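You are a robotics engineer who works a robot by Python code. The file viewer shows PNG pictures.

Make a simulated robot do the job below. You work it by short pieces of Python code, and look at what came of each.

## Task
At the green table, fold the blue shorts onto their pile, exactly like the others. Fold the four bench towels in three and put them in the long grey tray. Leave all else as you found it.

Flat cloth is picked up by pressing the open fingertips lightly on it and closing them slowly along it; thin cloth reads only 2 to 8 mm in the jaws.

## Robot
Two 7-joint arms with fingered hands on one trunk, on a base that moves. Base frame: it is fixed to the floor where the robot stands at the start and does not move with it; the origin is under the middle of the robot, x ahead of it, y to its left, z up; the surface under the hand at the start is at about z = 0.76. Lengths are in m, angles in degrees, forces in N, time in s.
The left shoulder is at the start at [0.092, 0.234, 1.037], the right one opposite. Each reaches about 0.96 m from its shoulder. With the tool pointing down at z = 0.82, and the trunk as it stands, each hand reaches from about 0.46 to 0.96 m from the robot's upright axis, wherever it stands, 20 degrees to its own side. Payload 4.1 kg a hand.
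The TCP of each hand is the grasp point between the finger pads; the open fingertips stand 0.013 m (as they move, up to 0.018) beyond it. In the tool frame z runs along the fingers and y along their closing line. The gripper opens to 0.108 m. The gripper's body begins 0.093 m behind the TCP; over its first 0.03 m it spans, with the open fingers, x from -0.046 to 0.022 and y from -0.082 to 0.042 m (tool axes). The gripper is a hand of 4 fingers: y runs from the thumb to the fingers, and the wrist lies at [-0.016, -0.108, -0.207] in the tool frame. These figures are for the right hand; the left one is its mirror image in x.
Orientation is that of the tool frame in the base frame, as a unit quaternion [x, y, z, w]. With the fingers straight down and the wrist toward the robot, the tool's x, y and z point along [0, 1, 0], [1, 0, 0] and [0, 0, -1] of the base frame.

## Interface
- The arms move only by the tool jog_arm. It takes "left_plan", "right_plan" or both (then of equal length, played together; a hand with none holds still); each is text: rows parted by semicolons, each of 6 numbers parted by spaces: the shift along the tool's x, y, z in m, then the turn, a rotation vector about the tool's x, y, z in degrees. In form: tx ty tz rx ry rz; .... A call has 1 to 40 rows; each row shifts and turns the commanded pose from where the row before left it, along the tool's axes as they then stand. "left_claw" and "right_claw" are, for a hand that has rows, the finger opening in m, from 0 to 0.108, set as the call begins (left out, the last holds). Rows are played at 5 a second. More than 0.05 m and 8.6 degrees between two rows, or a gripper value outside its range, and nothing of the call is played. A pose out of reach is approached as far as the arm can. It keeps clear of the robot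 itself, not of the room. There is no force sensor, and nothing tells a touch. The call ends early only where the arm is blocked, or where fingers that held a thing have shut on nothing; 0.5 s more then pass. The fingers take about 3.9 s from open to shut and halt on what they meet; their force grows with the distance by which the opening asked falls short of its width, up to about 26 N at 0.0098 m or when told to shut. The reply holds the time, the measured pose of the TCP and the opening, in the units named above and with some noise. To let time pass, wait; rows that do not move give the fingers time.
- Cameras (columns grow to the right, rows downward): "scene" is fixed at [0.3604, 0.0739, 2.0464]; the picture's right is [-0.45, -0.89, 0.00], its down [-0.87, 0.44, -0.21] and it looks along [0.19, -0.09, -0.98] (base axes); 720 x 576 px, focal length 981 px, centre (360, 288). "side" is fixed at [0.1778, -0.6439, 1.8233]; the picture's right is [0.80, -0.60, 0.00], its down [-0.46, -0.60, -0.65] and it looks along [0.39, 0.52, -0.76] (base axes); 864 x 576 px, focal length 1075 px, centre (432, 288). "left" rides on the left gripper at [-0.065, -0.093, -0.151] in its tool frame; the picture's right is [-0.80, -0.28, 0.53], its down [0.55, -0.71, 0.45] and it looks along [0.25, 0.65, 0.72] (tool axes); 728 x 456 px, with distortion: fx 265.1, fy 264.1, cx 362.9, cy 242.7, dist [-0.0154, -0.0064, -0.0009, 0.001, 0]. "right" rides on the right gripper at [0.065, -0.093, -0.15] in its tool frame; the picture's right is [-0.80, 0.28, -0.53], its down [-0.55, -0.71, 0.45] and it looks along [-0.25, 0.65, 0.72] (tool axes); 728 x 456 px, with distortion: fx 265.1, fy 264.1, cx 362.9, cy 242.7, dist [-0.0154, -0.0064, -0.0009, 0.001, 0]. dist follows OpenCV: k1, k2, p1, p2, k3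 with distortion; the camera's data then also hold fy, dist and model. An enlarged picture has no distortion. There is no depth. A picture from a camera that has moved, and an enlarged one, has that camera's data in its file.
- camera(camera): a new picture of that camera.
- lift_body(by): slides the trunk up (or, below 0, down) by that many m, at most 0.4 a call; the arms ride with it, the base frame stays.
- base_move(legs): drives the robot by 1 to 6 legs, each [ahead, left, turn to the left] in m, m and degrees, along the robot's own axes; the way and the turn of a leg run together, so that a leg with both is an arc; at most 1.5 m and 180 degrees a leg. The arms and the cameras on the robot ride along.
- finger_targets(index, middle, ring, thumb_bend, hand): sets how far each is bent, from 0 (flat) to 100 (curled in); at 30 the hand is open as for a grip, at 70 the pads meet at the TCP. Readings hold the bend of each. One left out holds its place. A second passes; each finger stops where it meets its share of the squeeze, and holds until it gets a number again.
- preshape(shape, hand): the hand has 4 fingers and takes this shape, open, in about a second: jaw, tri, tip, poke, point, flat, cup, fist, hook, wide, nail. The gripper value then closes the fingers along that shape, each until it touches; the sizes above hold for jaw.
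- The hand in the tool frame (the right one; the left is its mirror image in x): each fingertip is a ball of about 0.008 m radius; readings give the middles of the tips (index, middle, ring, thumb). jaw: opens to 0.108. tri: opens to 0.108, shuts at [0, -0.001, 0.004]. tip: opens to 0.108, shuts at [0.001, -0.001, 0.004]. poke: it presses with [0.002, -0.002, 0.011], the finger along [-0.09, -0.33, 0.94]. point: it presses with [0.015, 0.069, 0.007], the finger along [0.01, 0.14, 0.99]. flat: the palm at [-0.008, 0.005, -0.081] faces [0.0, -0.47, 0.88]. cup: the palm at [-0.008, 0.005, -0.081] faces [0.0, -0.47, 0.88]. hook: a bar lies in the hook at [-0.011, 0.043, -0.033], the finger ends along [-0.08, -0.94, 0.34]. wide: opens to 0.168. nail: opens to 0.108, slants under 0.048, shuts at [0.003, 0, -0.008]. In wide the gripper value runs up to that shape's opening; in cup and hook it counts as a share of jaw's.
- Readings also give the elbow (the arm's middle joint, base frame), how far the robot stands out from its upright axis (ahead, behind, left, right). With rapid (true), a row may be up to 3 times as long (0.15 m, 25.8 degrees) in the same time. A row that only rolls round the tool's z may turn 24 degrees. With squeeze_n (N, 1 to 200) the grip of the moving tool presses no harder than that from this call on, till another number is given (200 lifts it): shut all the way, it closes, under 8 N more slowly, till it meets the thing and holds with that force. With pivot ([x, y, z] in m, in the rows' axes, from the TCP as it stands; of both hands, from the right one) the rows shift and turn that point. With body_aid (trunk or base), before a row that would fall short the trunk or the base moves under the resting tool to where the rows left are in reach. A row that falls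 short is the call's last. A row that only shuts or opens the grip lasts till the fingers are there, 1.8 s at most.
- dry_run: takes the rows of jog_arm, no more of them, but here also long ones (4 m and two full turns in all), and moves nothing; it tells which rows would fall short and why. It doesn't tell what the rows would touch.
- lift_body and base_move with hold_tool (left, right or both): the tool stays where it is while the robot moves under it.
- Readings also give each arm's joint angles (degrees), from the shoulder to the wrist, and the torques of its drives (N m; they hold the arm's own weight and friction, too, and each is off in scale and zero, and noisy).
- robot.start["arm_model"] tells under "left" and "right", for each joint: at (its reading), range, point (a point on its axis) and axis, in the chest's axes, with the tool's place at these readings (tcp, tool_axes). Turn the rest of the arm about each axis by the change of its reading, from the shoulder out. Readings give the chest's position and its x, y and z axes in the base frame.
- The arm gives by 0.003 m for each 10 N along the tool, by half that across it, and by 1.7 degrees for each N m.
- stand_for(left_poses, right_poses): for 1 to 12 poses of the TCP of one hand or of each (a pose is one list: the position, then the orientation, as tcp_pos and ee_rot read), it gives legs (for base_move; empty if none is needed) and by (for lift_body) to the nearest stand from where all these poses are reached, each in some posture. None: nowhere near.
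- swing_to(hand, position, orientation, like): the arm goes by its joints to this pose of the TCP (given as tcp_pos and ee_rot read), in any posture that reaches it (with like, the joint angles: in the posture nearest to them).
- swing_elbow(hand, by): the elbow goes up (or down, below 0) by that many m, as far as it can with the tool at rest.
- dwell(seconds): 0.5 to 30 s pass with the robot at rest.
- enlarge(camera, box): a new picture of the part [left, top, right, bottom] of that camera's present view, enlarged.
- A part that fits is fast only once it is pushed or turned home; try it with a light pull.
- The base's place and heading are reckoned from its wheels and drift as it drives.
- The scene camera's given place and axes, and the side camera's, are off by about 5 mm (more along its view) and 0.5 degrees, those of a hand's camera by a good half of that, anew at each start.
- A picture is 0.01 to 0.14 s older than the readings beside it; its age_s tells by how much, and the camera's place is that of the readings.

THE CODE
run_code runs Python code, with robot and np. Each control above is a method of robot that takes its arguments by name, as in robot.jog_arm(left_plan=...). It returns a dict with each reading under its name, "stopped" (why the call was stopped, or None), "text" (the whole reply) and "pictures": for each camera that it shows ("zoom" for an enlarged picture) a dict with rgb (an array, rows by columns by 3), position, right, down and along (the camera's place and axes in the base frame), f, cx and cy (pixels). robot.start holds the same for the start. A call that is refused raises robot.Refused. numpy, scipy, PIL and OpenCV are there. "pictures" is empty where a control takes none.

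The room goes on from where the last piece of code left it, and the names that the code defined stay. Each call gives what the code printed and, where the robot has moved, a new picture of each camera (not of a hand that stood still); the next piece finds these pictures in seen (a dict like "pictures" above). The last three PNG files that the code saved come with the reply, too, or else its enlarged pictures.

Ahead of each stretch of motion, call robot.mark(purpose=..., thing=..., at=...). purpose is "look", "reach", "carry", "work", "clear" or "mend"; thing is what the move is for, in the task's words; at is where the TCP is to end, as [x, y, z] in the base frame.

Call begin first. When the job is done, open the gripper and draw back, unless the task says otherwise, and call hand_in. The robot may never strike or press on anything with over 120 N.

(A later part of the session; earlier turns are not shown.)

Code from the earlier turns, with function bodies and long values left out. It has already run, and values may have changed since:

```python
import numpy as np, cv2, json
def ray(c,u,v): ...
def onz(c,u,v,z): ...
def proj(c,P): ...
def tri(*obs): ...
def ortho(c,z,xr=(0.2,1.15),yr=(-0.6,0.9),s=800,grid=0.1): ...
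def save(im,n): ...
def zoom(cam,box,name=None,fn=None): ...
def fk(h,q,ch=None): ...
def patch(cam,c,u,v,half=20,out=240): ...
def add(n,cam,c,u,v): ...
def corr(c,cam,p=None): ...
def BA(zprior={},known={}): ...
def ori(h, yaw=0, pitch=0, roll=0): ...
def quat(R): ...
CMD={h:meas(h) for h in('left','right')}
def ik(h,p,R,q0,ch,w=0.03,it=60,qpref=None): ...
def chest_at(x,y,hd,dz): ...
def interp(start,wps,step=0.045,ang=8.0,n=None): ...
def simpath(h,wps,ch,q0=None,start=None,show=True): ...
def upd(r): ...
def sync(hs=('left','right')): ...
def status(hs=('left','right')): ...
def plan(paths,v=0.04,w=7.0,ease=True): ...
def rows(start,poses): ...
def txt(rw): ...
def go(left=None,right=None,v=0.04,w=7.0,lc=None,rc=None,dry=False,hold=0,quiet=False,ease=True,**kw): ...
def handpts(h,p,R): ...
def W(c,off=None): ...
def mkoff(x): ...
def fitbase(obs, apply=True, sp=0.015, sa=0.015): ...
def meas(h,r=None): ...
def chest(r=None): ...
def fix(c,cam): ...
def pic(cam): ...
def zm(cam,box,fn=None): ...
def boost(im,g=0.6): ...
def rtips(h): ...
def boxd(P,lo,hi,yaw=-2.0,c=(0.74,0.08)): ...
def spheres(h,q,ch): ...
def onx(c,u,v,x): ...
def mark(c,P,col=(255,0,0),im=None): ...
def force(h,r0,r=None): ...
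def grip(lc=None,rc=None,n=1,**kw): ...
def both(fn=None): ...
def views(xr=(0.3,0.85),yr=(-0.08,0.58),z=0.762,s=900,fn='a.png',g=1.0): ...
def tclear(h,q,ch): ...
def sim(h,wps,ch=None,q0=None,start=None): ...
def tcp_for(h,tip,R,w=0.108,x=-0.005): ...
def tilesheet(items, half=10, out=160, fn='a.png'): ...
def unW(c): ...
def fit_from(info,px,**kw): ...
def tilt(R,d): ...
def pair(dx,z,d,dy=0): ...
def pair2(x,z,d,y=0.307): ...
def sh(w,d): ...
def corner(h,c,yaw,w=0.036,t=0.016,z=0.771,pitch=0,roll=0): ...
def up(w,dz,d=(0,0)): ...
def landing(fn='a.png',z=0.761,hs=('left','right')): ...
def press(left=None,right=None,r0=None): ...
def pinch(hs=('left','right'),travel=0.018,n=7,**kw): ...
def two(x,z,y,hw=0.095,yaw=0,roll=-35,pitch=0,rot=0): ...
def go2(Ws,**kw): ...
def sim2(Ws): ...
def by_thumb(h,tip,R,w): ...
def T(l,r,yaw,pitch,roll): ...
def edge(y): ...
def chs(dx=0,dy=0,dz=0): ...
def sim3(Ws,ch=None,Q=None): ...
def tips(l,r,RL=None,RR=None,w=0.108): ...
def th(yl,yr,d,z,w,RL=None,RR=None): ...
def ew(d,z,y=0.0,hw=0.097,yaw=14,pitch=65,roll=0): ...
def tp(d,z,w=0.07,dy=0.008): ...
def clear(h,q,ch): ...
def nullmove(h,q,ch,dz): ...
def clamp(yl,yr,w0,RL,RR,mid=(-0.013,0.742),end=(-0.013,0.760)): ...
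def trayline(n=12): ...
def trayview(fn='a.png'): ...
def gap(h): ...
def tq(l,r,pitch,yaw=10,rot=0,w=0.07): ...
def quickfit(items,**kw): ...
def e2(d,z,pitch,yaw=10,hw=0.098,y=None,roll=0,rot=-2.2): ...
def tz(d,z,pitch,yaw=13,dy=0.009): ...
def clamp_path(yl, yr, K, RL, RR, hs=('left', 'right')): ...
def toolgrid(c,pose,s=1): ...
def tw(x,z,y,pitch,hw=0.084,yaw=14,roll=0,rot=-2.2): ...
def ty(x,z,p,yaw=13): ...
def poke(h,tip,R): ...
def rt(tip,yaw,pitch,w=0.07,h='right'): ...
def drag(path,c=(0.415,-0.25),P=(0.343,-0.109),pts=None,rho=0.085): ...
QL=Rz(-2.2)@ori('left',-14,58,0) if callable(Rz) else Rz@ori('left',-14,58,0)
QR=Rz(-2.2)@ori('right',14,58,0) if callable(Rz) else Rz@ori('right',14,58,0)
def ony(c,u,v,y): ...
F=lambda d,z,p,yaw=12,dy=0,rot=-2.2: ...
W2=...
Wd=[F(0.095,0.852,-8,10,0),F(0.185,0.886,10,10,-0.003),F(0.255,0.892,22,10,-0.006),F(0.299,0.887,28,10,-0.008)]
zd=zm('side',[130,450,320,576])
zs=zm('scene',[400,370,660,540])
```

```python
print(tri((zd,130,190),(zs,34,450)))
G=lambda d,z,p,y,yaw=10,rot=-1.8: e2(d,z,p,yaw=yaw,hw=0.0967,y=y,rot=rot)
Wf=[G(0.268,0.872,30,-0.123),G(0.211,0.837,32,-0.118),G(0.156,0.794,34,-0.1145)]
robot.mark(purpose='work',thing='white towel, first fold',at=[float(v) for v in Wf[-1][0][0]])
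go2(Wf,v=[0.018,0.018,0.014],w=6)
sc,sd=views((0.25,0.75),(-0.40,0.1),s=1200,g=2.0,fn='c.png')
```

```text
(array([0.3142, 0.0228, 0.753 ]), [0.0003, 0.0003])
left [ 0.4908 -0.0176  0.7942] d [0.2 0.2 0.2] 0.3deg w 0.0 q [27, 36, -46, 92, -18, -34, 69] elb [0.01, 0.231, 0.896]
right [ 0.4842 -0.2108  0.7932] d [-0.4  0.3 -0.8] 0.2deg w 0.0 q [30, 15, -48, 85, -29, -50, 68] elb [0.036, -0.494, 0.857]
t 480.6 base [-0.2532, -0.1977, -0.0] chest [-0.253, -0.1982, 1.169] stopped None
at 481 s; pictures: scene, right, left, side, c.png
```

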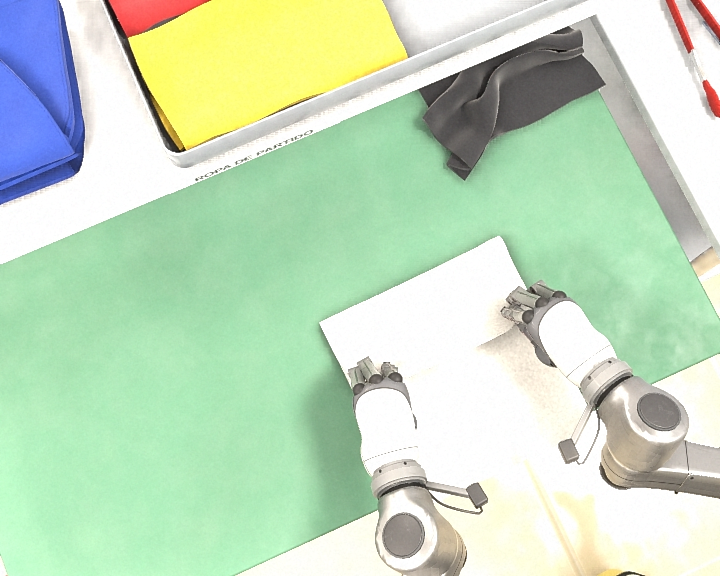

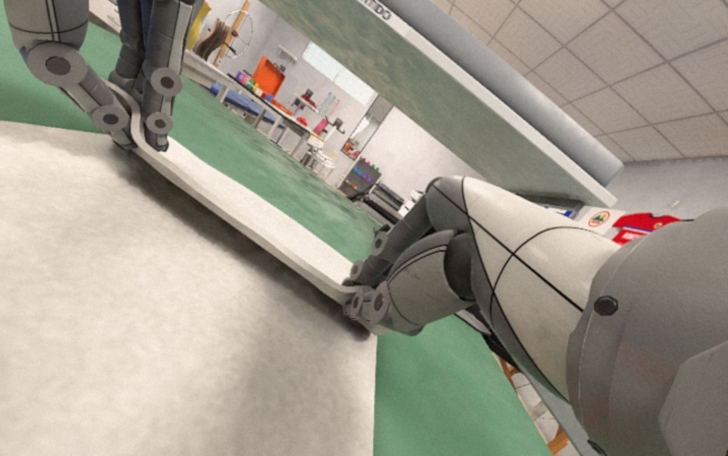

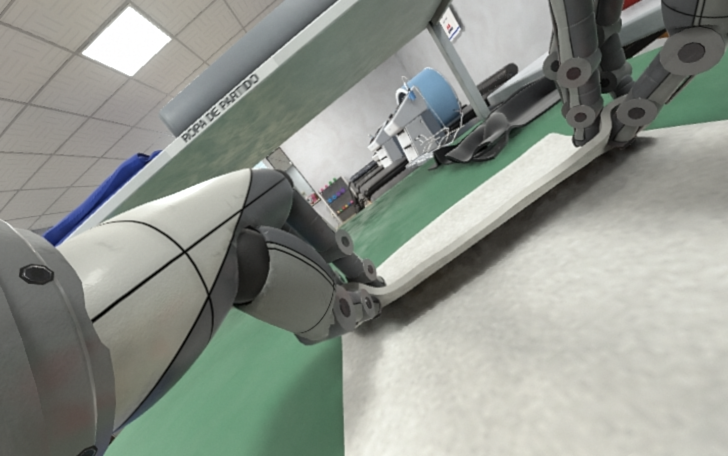

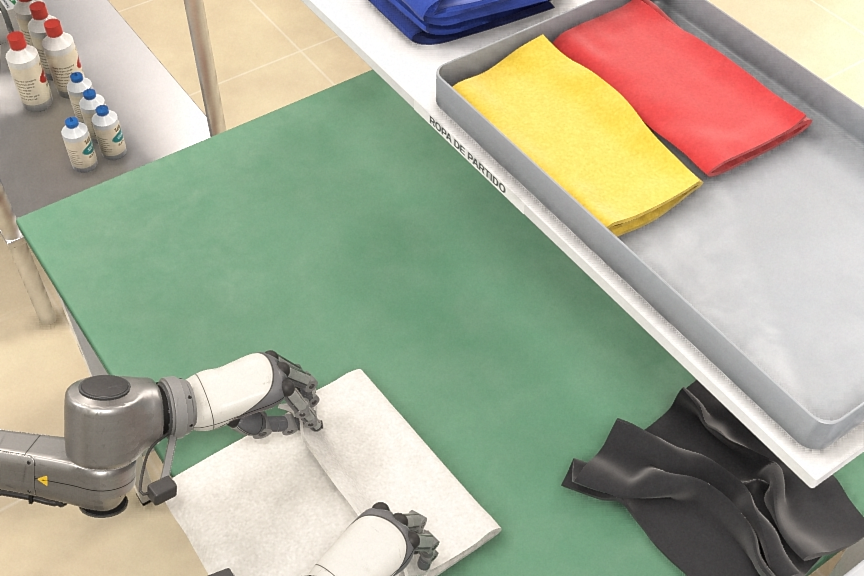

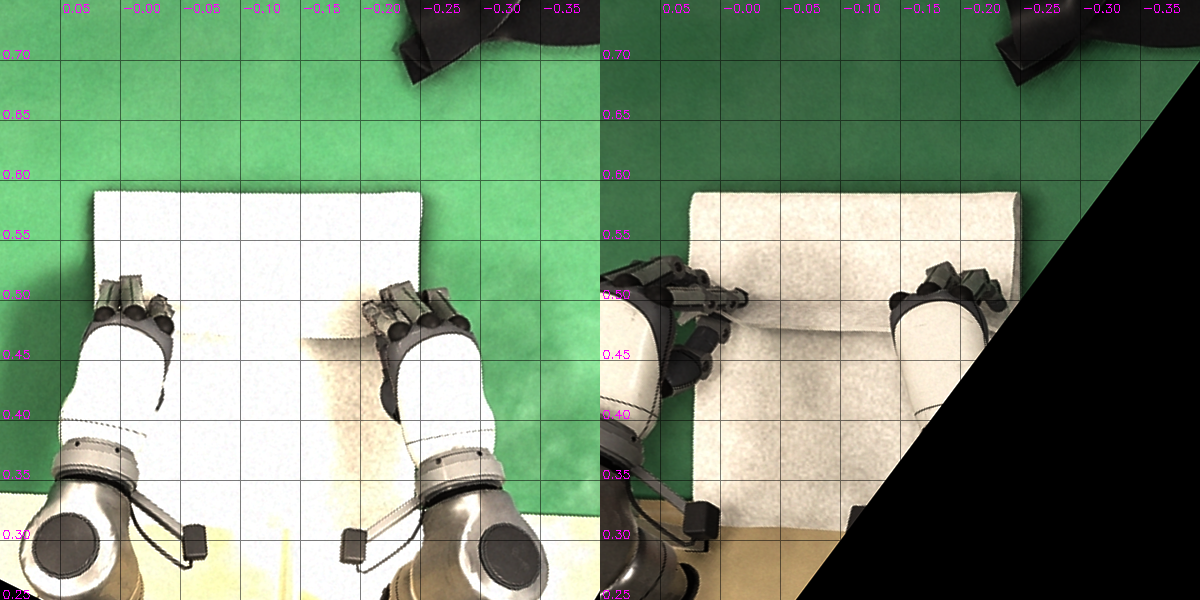

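```python
robot.mark(purpose='clear',thing='white towel, let go of the first flap',at=[float(v) for v in G(0.118,0.806,35,-0.113)[0][0]])
go2([G(0.148,0.797,34,-0.114)],v=0.0016,lc=0.036,rc=0.036,quiet=True)
go2([G(0.116,0.806,35,-0.113)],v=0.009,quiet=True)
yL,yR=0.0225-0.034,-0.245+0.034; yc=(yL+yR)/2
Wa=[e2(0.04,0.822,40,yaw=12),e2(-0.03,0.795,52,yaw=14),th(yL,yR,-0.056,0.726,0.07,QL,QR),th(yL,yR,-0.036,0.718,0.07,QL,QR),th(yL,yR,-0.015,0.719,0.07,QL,QR)]
robot.mark(purpose='reach',thing='white towel, near edge',at=[float(v) for v in Wa[-1][0][0]])
r=upd(robot.swing_elbow(hand='left',by=0.07)); r=upd(robot.swing_elbow(hand='right',by=0.06)); status()
Qa=sim3(Wa)
sc,sd=views((0.25,0.75),(-0.40,0.1),s=1200,g=2.0,fn='c.png')
```

```text
left [ 0.4512 -0.0159  0.8056] d [ 0.5  0.5 -0.4] 0.2deg w 0.037 q [34, 49, -65, 99, -28, -41, 95] elb [0.027, 0.291, 0.965]
right [ 0.444  -0.2093  0.8049] d [-0.7  0.3 -1.1] 0.1deg w 0.0365 q [38, 27, -67, 95, -27, -62, 86] elb [0.072, -0.556, 0.904]
t 486.5 base [-0.2532, -0.1977, -0.0] chest [-0.2529, -0.1982, 1.169] stopped None
l [ 0.376 -0.013  0.822] e0.000 [ 25  54 -62 110 -40 -43  99] elb [-0.02  0.32  0.96] wr [0.17 0.06 0.91] shelf (0.293, 12) table (0.105, 2)
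l [ 0.306 -0.013  0.795] e0.000 [ 10  51 -55 107 -76 -40 121] elb [-0.1   0.32  0.92] wr [0.09 0.07 0.84] shelf (0.35, 12) table (0.144, 3)
l [ 0.298 -0.019  0.764] e0.000 [  9  48 -56  98 -93 -44 135] elb [-0.11  0.31  0.9 ] wr [0.08 0.06 0.78] shelf (0.419, 12) table (0.141, 18)
l [ 0.318 -0.019  0.756] e0.000 [ 12  47 -56  95 -94 -43 138] elb [-0.09  0.3   0.9 ] wr [0.1  0.06 0.77] shelf (0.417, 12) table (0.122, 18)
l [ 0.339 -0.019  0.757] e0.000 [ 14  46 -56  92 -93 -42 139] elb [-0.08  0.3   0.9 ] wr [0.12 0.06 0.78] shelf (0.399, 12) table (0.11, 18)
r [ 0.368 -0.209  0.822] e0.000 [ 32  29 -69 106 -38 -67  87] elb [ 0.05 -0.58  0.88] wr [ 0.16 -0.26  0.91] shelf (0.286, 12) table (0.108, 2)
r [ 0.298 -0.209  0.795] e0.000 [ 23  30 -74 104 -64 -65 101] elb [-0.01 -0.59  0.86] wr [ 0.08 -0.27  0.84] shelf (0.343, 12) table (0.145, 3)
r [ 0.291 -0.205  0.764] e0.000 [ 21  29 -76  95 -76 -66 112] elb [-0.02 -0.58  0.85] wr [ 0.07 -0.27  0.78] shelf (0.411, 12) table (0.142, 18)
r [ 0.311 -0.205  0.756] e0.000 [ 23  28 -75  91 -75 -64 115] elb [-0.01 -0.58  0.85] wr [ 0.09 -0.27  0.77] shelf (0.409, 12) table (0.122, 18)
r [ 0.332 -0.205  0.757] e0.000 [ 25  28 -75  89 -74 -63 116] elb [ 0.   -0.57  0.86] wr [ 0.11 -0.27  0.78] shelf (0.391, 12) table (0.11, 18)
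at 487 s; pictures: scene, right, left, side, c.png
```

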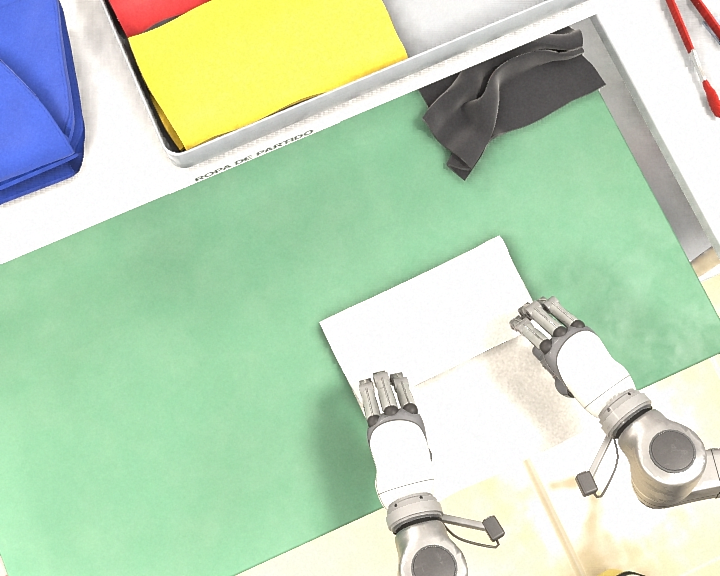

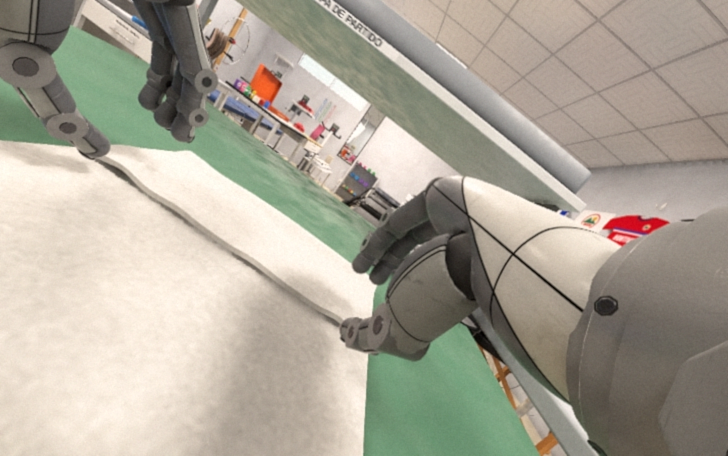

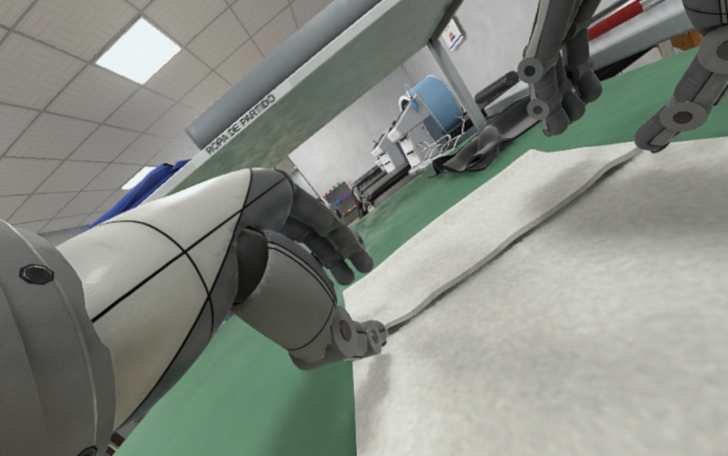

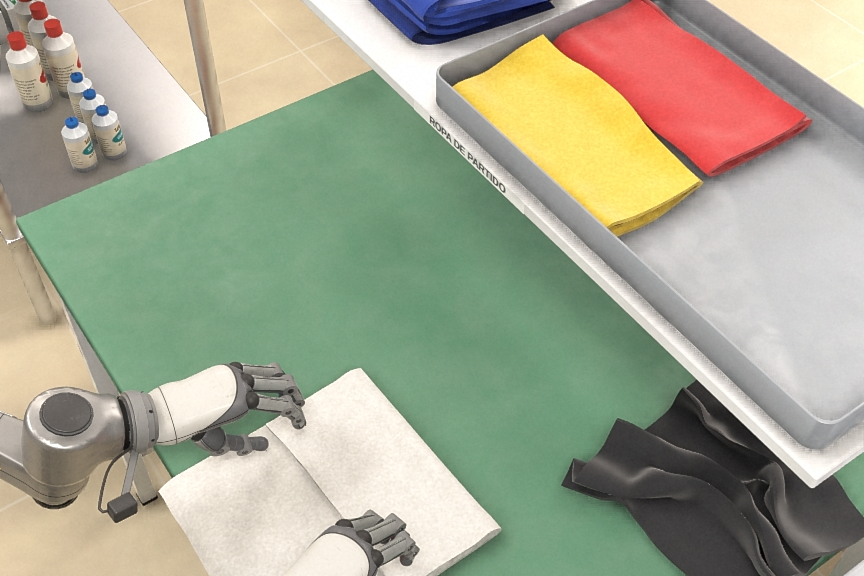

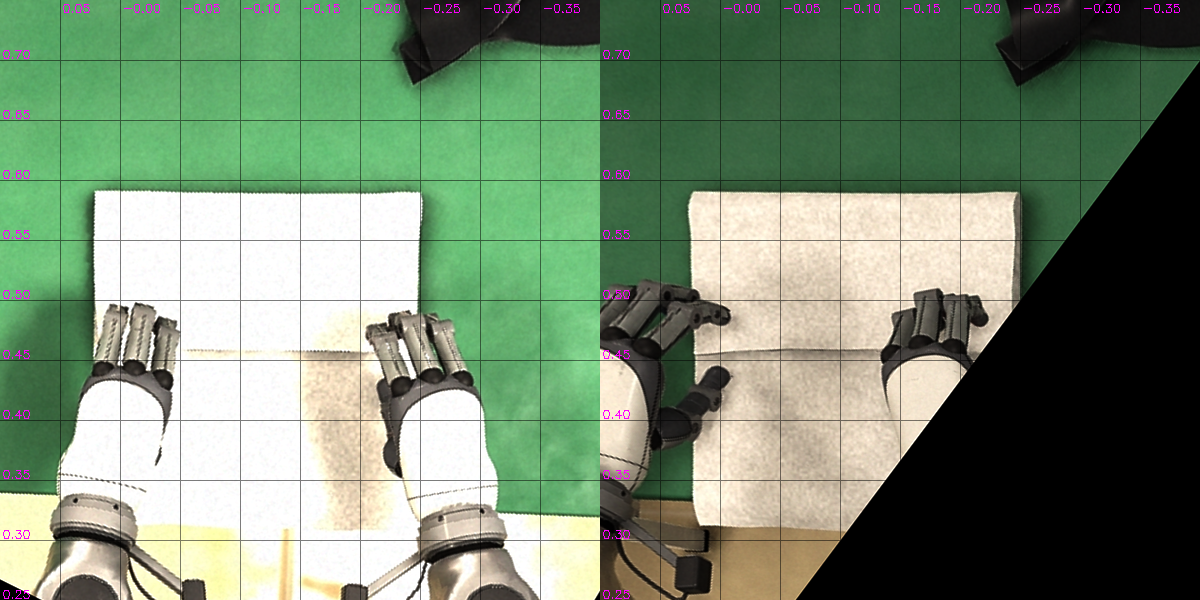

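```python
go2(Wa,v=[0.028,0.028,0.018,0.012,0.01],w=6,lc=0.07,rc=0.07)
zr=zm('right',[20,60,260,250]); zl=zm('left',[488,40,728,230])
save(zr['rgb'],'a.png'); save(zl['rgb'],'b.png')
zs=zm('scene',[400,370,660,540]); 
im=np.hstack([boost(ortho(zs,0.758,(0.27,0.37),(-0.30,0.05),2400,0.05),4.0)]); save(im,'c.png')
```

```text
left [ 0.3397 -0.0184  0.7571] d [0.3 0.7 0. ] 0.4deg w 0.0695 q [14, 47, -57, 92, -93, -42, 140] elb [-0.081, 0.297, 0.903]
right [ 0.3322 -0.2048  0.7556] d [-0.2  0.1 -1.5] 0.1deg w 0.0695 q [25, 28, -76, 89, -74, -64, 116] elb [-0.007, -0.577, 0.857]
t 489.4 base [-0.2532, -0.1977, -0.0] chest [-0.2541, -0.1982, 1.1693] stopped None
at 489 s; pictures: scene, right, left, side, a.png, b.png, c.png
```

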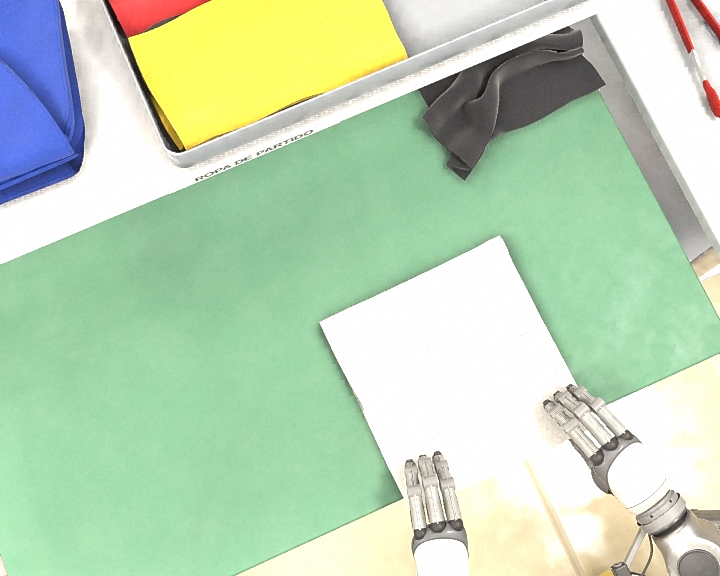

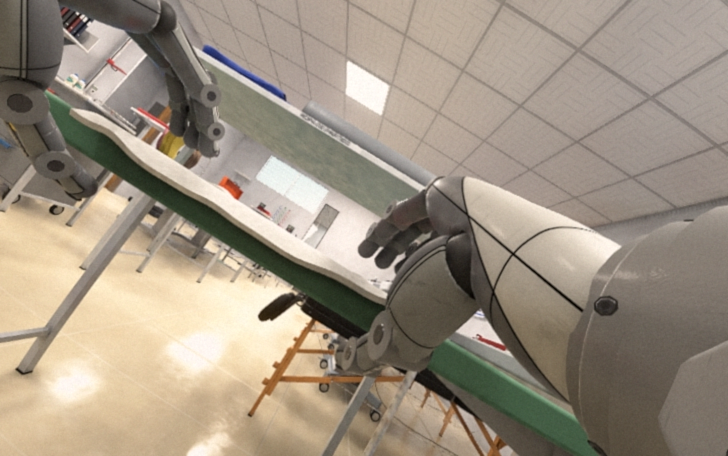

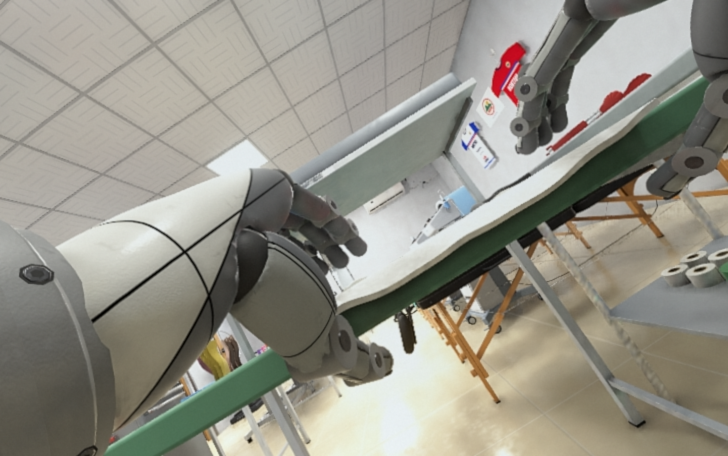

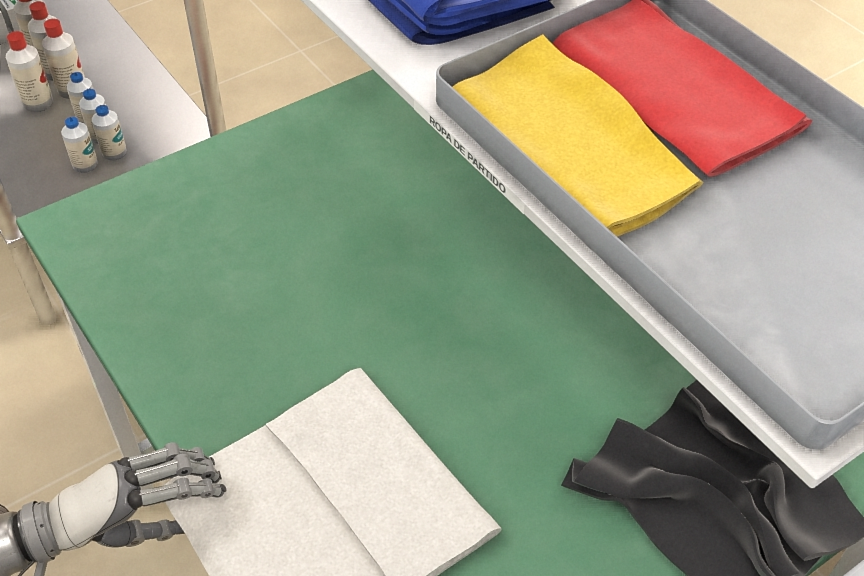

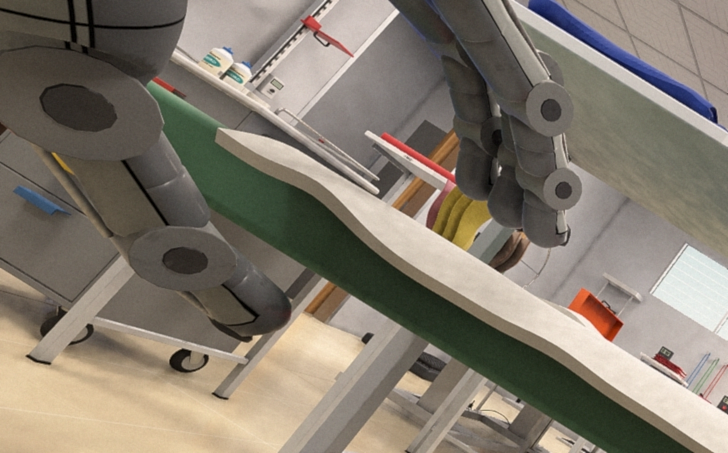

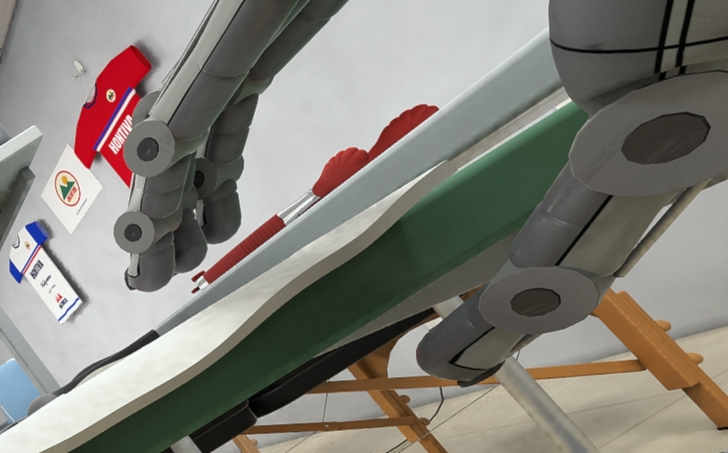

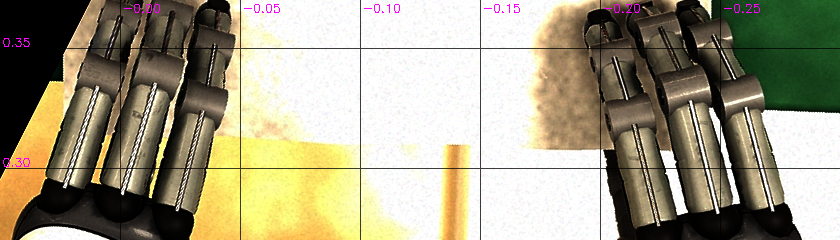

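```python
clamp(yL,yR,0.07,QL,QR,mid=(-0.013,0.741),end=(-0.012,0.758))
zr=zm('right',[20,60,260,250]); zl=zm('left',[488,30,728,220])
save(zr['rgb'],'a.png'); save(zl['rgb'],'b.png')
sc,sd=views((0.25,0.65),(-0.35,0.1),s=1400,g=2.0,fn='c.png')
```

```text
left w 0.0 [70.0, 70.0, 71.0, 69.0] d [-0.1 -0.1  2.7] [[-0.008, 0.002, 0.004], [0.011, 0.005, 0.006], [0.028, 0.001, 0.001], [0.0, -0.013, 0.004]] None 492.7
right w 0.0 [69.0, 70.0, 71.0, 70.0] d [-1.4  0.9  2.7] [[0.011, 0.002, 0.004], [-0.009, 0.006, 0.005], [-0.027, 0.002, 0.001], [0.001, -0.009, 0.004]] None 492.7
at 493 s; pictures: scene, right, left, side, a.png, b.png, c.png
```

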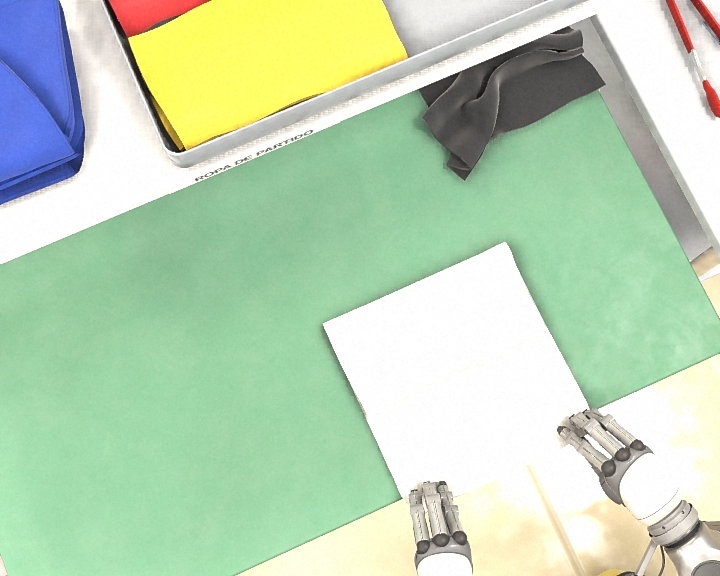

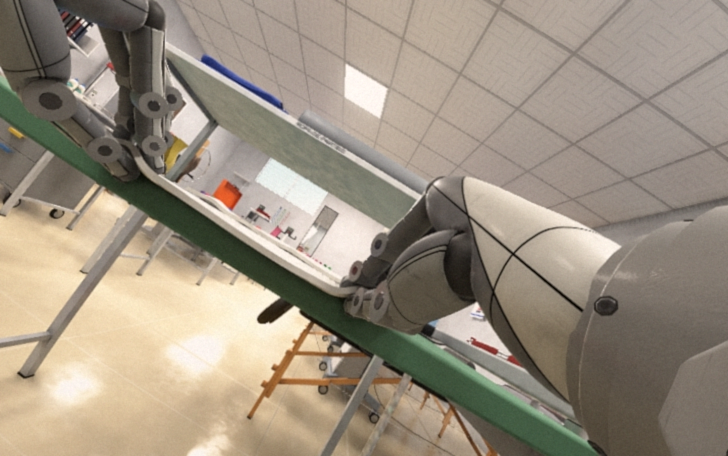

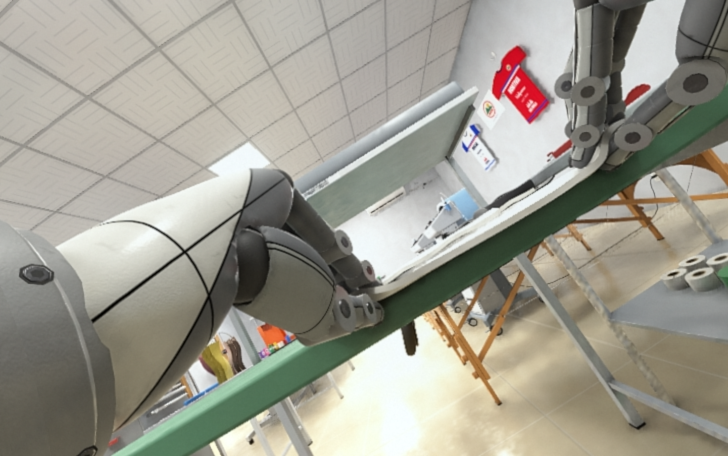

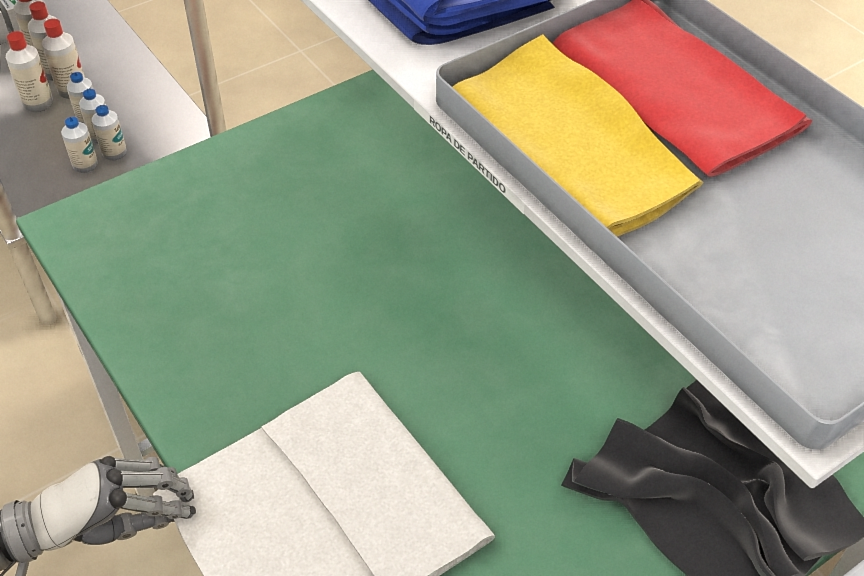

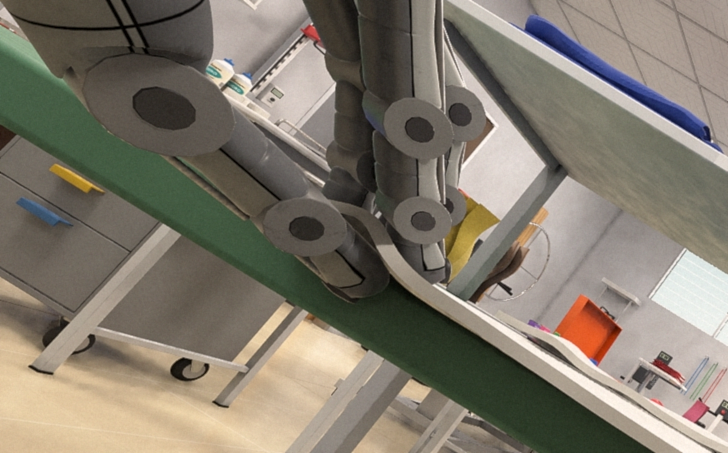

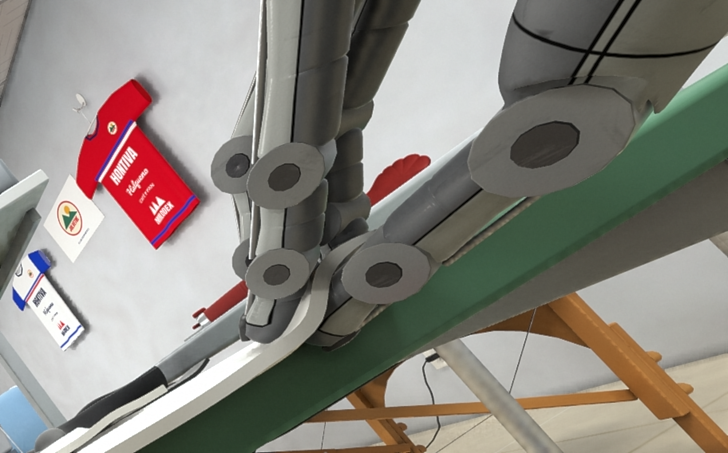

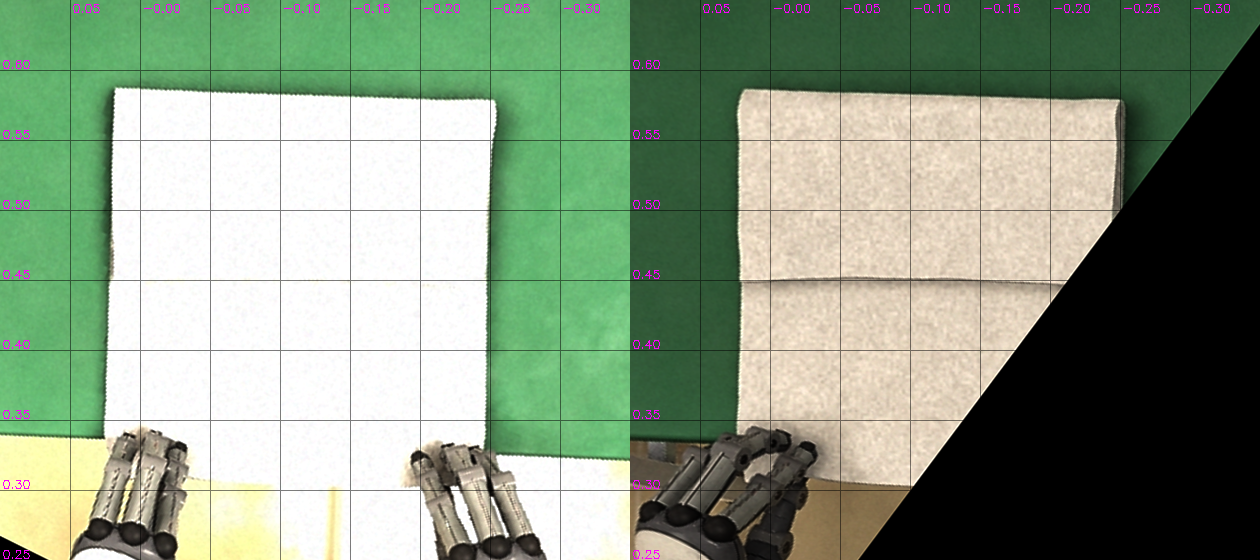

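```python
hw=(CMD['left'][0][1]-CMD['right'][0][1])/2; yc=(CMD['left'][0][1]+CMD['right'][0][1])/2; print(hw,yc)
F=lambda d,z,p,yaw=12,dy=0,rot=-2.2: e2(d,z,p,yaw=yaw,hw=hw+0.001,y=yc+dy,rot=rot)
W2=[F(-0.045,0.805,50,14,0.001),F(-0.106,0.852,34,12,0.003)]
W3=[F(-0.072,0.872,24,12,0.002),F(-0.026,0.881,11,11,0.001),F(0.036,0.862,-8,10,-0.001),F(0.078,0.806,-25,10,-0.003)]
Q2=sim3(W2+W3)
robot.mark(purpose='work',thing='white towel, second fold',at=[float(v) for v in W3[-1][0][0]])
go2(W2,v=0.013,w=5)
sc,sd=views((0.18,0.55),(-0.35,0.1),s=1400,g=2.0,fn='c.png')
```

```text
0.09740103283531494 -0.11129456867082473
l [ 0.291 -0.012  0.805] e0.000 [  8  52 -54 111 -71 -39 115] elb [-0.12  0.33  0.92] wr [0.08 0.07 0.86] shelf (0.41, 12) table (0.146, 18)
l [ 0.23  -0.01   0.852] e0.000 [ 12  60 -62 136 -36 -57  85] elb [-0.11  0.36  0.96] wr [0.03 0.06 0.96] shelf (0.425, 12) table (0.195, 18)
l [ 0.264 -0.011  0.872] e0.000 [ 25  62 -63 139 -12 -65  79] elb [-0.04  0.36  1.  ] wr [0.09 0.05 1.02] shelf (0.414, 12) table (0.242, 18)
l [ 0.31  -0.012  0.881] e0.000 [ 40  62 -63 135  16 -70  73] elb [0.03 0.34 1.04] wr [0.17 0.04 1.06] shelf (0.364, 14) table (0.239, 18)
l [ 0.372 -0.014  0.862] e0.000 [ 55  55 -65 117  47 -72  62] elb [0.1  0.3  1.08] wr [0.3  0.02 1.08] shelf (0.304, 14) table (0.207, 17)
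l [ 0.413 -0.016  0.806] e0.000 [ 62  44 -69  92  66 -75  47] elb [0.15 0.23 1.08] wr [0.41 0.   1.04] shelf (0.269, 0) table (0.13, 17)
r [ 0.283 -0.209  0.805] e0.000 [ 22  31 -74 108 -61 -66  96] elb [-0.02 -0.59  0.86] wr [ 0.06 -0.27  0.86] shelf (0.402, 12) table (0.148, 18)
r [ 0.222 -0.207  0.852] e0.000 [ 21  26 -73 128 -41 -85  71] elb [-0.02 -0.56  0.84] wr [ 0.02 -0.26  0.96] shelf (0.416, 12) table (0.195, 18)
r [ 0.256 -0.208  0.872] e0.000 [ 27  23 -65 130 -22 -92  64] elb [ 0.02 -0.54  0.86] wr [ 0.08 -0.25  1.02] shelf (0.406, 12) table (0.243, 18)
r [ 0.302 -0.209  0.881] e0.000 [  35   20  -54  125    0 -100   60] elb [ 0.07 -0.52  0.88] wr [ 0.16 -0.25  1.06] shelf (0.355, 14) table (0.217, 4)
r [ 0.364 -0.211  0.862] e0.000 [  44   17  -44  107   23 -102   55] elb [ 0.12 -0.49  0.92] wr [ 0.29 -0.24  1.08] shelf (0.295, 14) table (0.19, 4)
r [ 0.406 -0.213  0.806] e0.000 [ 51  12 -41  82  36 -99  46] elb [ 0.15 -0.45  0.95] wr [ 0.4  -0.23  1.04] shelf (0.261, 0) table (0.13, 17)
left [ 0.2292 -0.01    0.8524] d [-0.5 -0.1  0.4] 0.4deg w 0.0 q [12, 61, -63, 136, -37, -58, 87] elb [-0.107, 0.36, 0.972]
right [ 0.2203 -0.2053  0.8524] d [-1.8  1.3  0.4] 0.2deg w 0.0 q [22, 26, -74, 129, -41, -86, 72] elb [-0.03, -0.569, 0.842]
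t 495.4 base [-0.2532, -0.1978, -0.0] chest [-0.255, -0.1979, 1.1695] stopped None
at 496 s; pictures: scene, right, left, side, c.png
```

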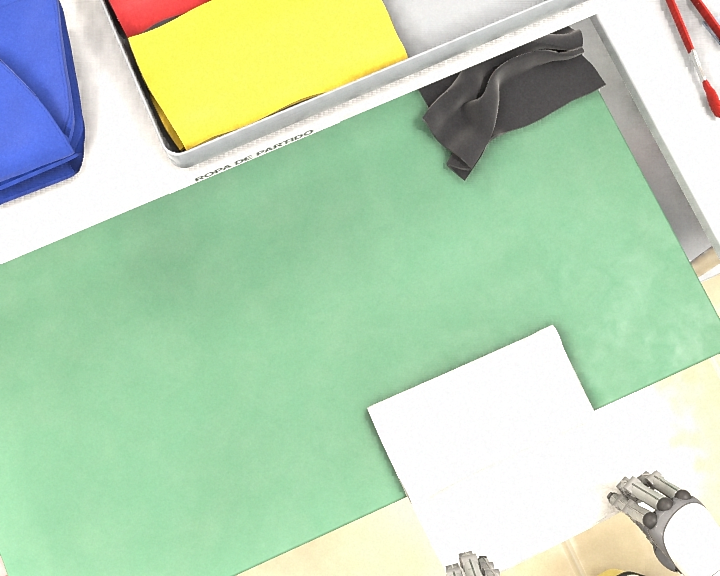

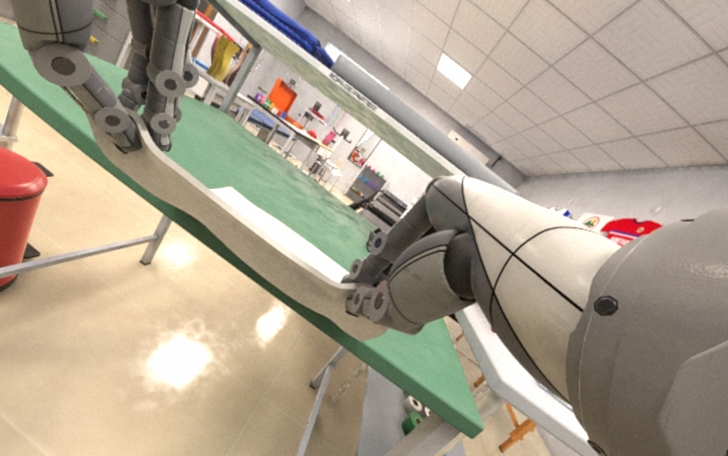

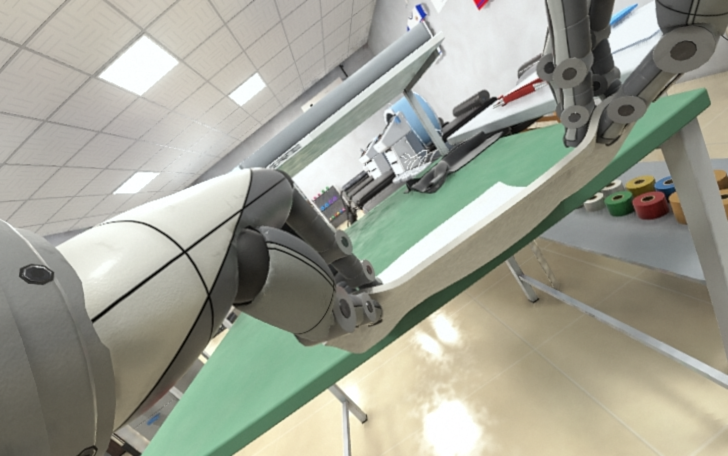

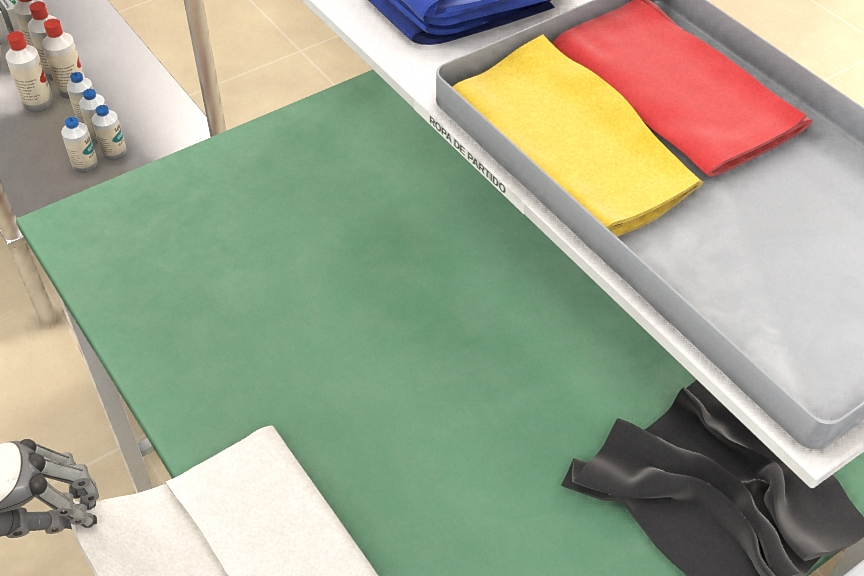

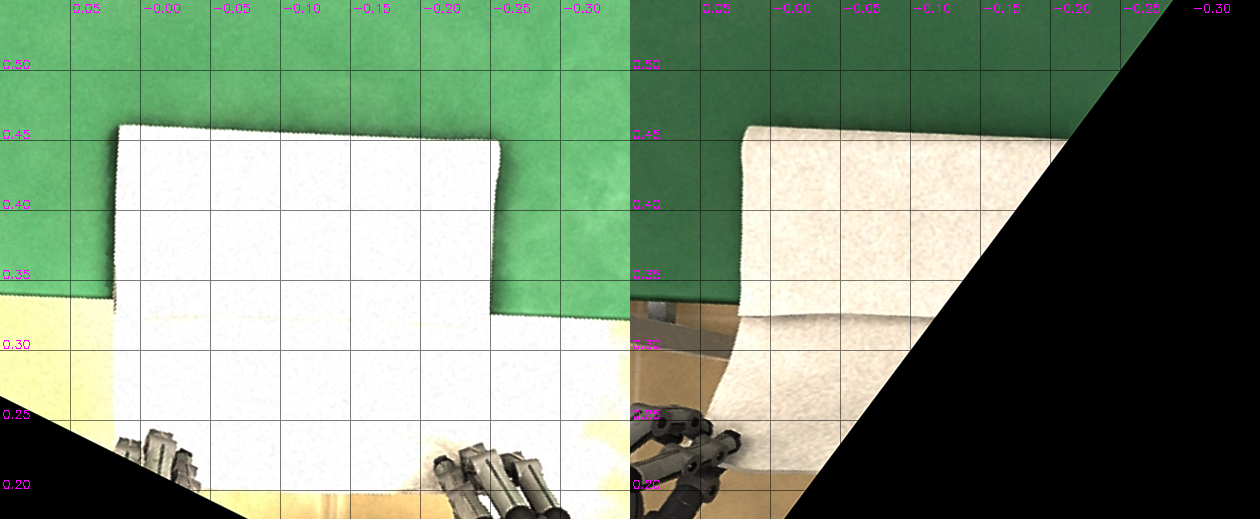

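```python
W3=[F(-0.120,0.850,34,12,0.003),F(-0.082,0.870,25,12,0.002),F(-0.030,0.881,11,11,0.001),F(0.033,0.862,-8,10,-0.001),F(0.076,0.806,-25,10,-0.003)]
go2(W3,v=[0.006,0.012,0.015,0.016,0.013],w=5)
sc,sd=views((0.22,0.55),(-0.35,0.1),s=1400,g=2.0,fn='c.png')
```

```text
left [ 0.41   -0.0175  0.8067] d [-1.4 -1.5  0.7] 0.6deg w 0.0 q [62, 46, -68, 95, 66, -75, 49] elb [0.146, 0.232, 1.078]
right [ 0.4021 -0.2103  0.8063] d [-1.8  2.4  0.3] 0.4deg w 0.0 q [50, 13, -41, 85, 36, -101, 47] elb [0.136, -0.454, 0.946]
t 500.3 base [-0.2532, -0.1977, -0.0] chest [-0.2519, -0.198, 1.169] stopped None
at 500 s; pictures: scene, right, left, side, c.png
```

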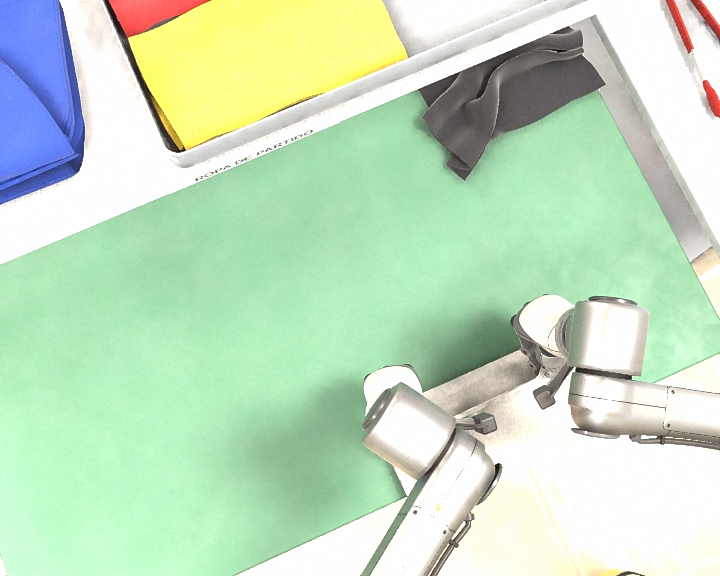

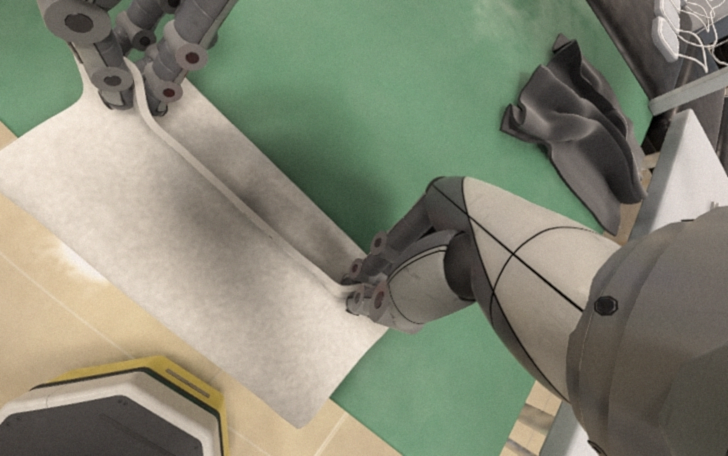

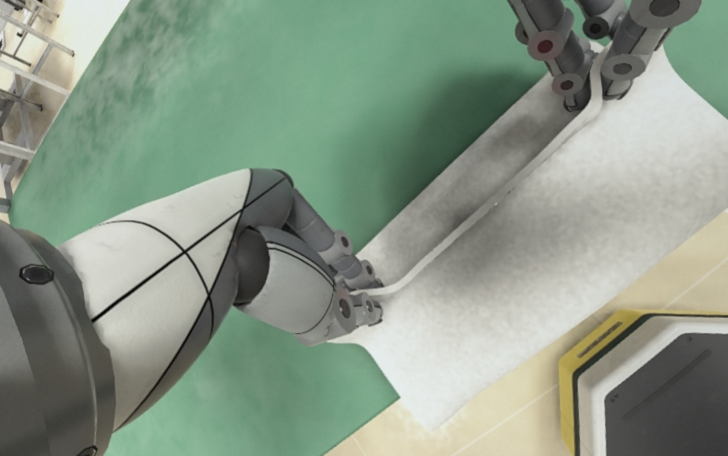

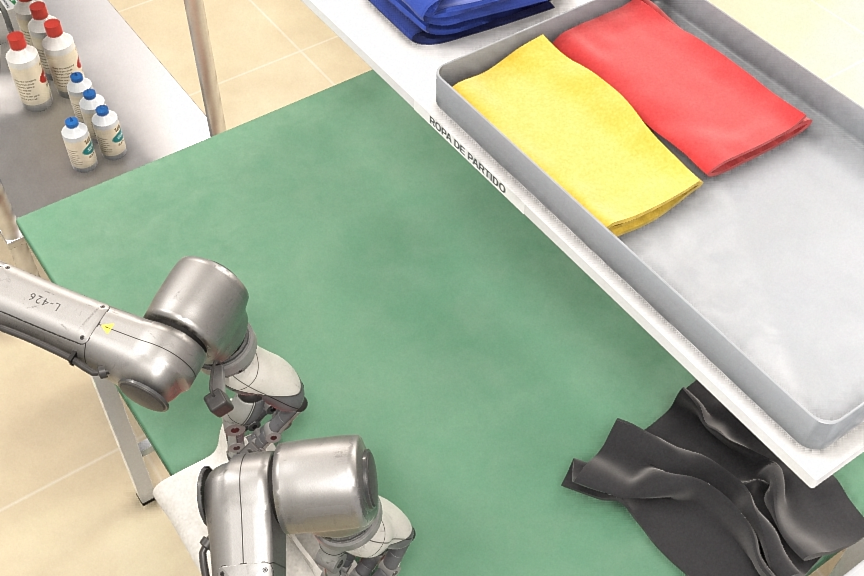

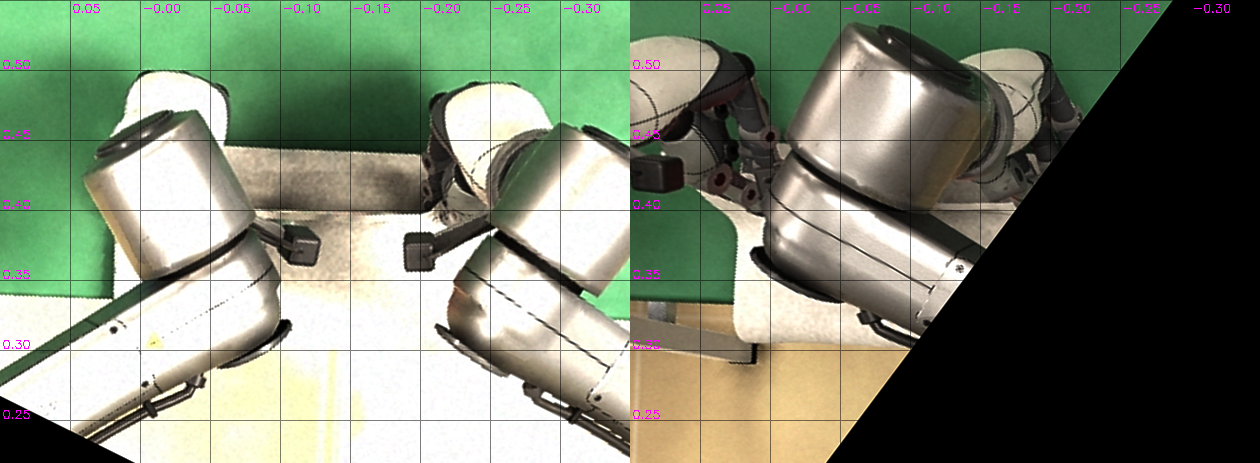

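```python
robot.mark(purpose='clear',thing='white towel, let go of the second flap',at=[float(v) for v in F(0.0,0.858,18)[0][0]])
go2([F(0.085,0.807,-22,10,-0.003)],v=0.0015,lc=0.04,rc=0.04,quiet=True)
go2([F(0.108,0.819,-16,10,-0.003),F(0.098,0.850,-5,10,-0.003),F(0.0,0.858,20,11,0)],v=[0.009,0.014,0.024],w=6)
sc,sd=views((0.22,0.55),(-0.35,0.1),s=1400,g=2.0,fn='c.png')
```

```text
left [ 0.3361 -0.0123  0.8588] d [0.5 0.7 0.8] 0.2deg w 0.0409 q [33, 59, -62, 129, 0, -62, 76] elb [0.003, 0.336, 1.007]
right [ 0.3277 -0.2094  0.8574] d [-0.3  0.3 -0.6] 0.4deg w 0.0409 q [30, 21, -56, 121, -12, -87, 60] elb [0.032, -0.533, 0.863]
t 505.2 base [-0.2532, -0.1978, -0.0] chest [-0.2532, -0.198, 1.1691] stopped None
at 505 s; pictures: scene, right, left, side, c.png
```

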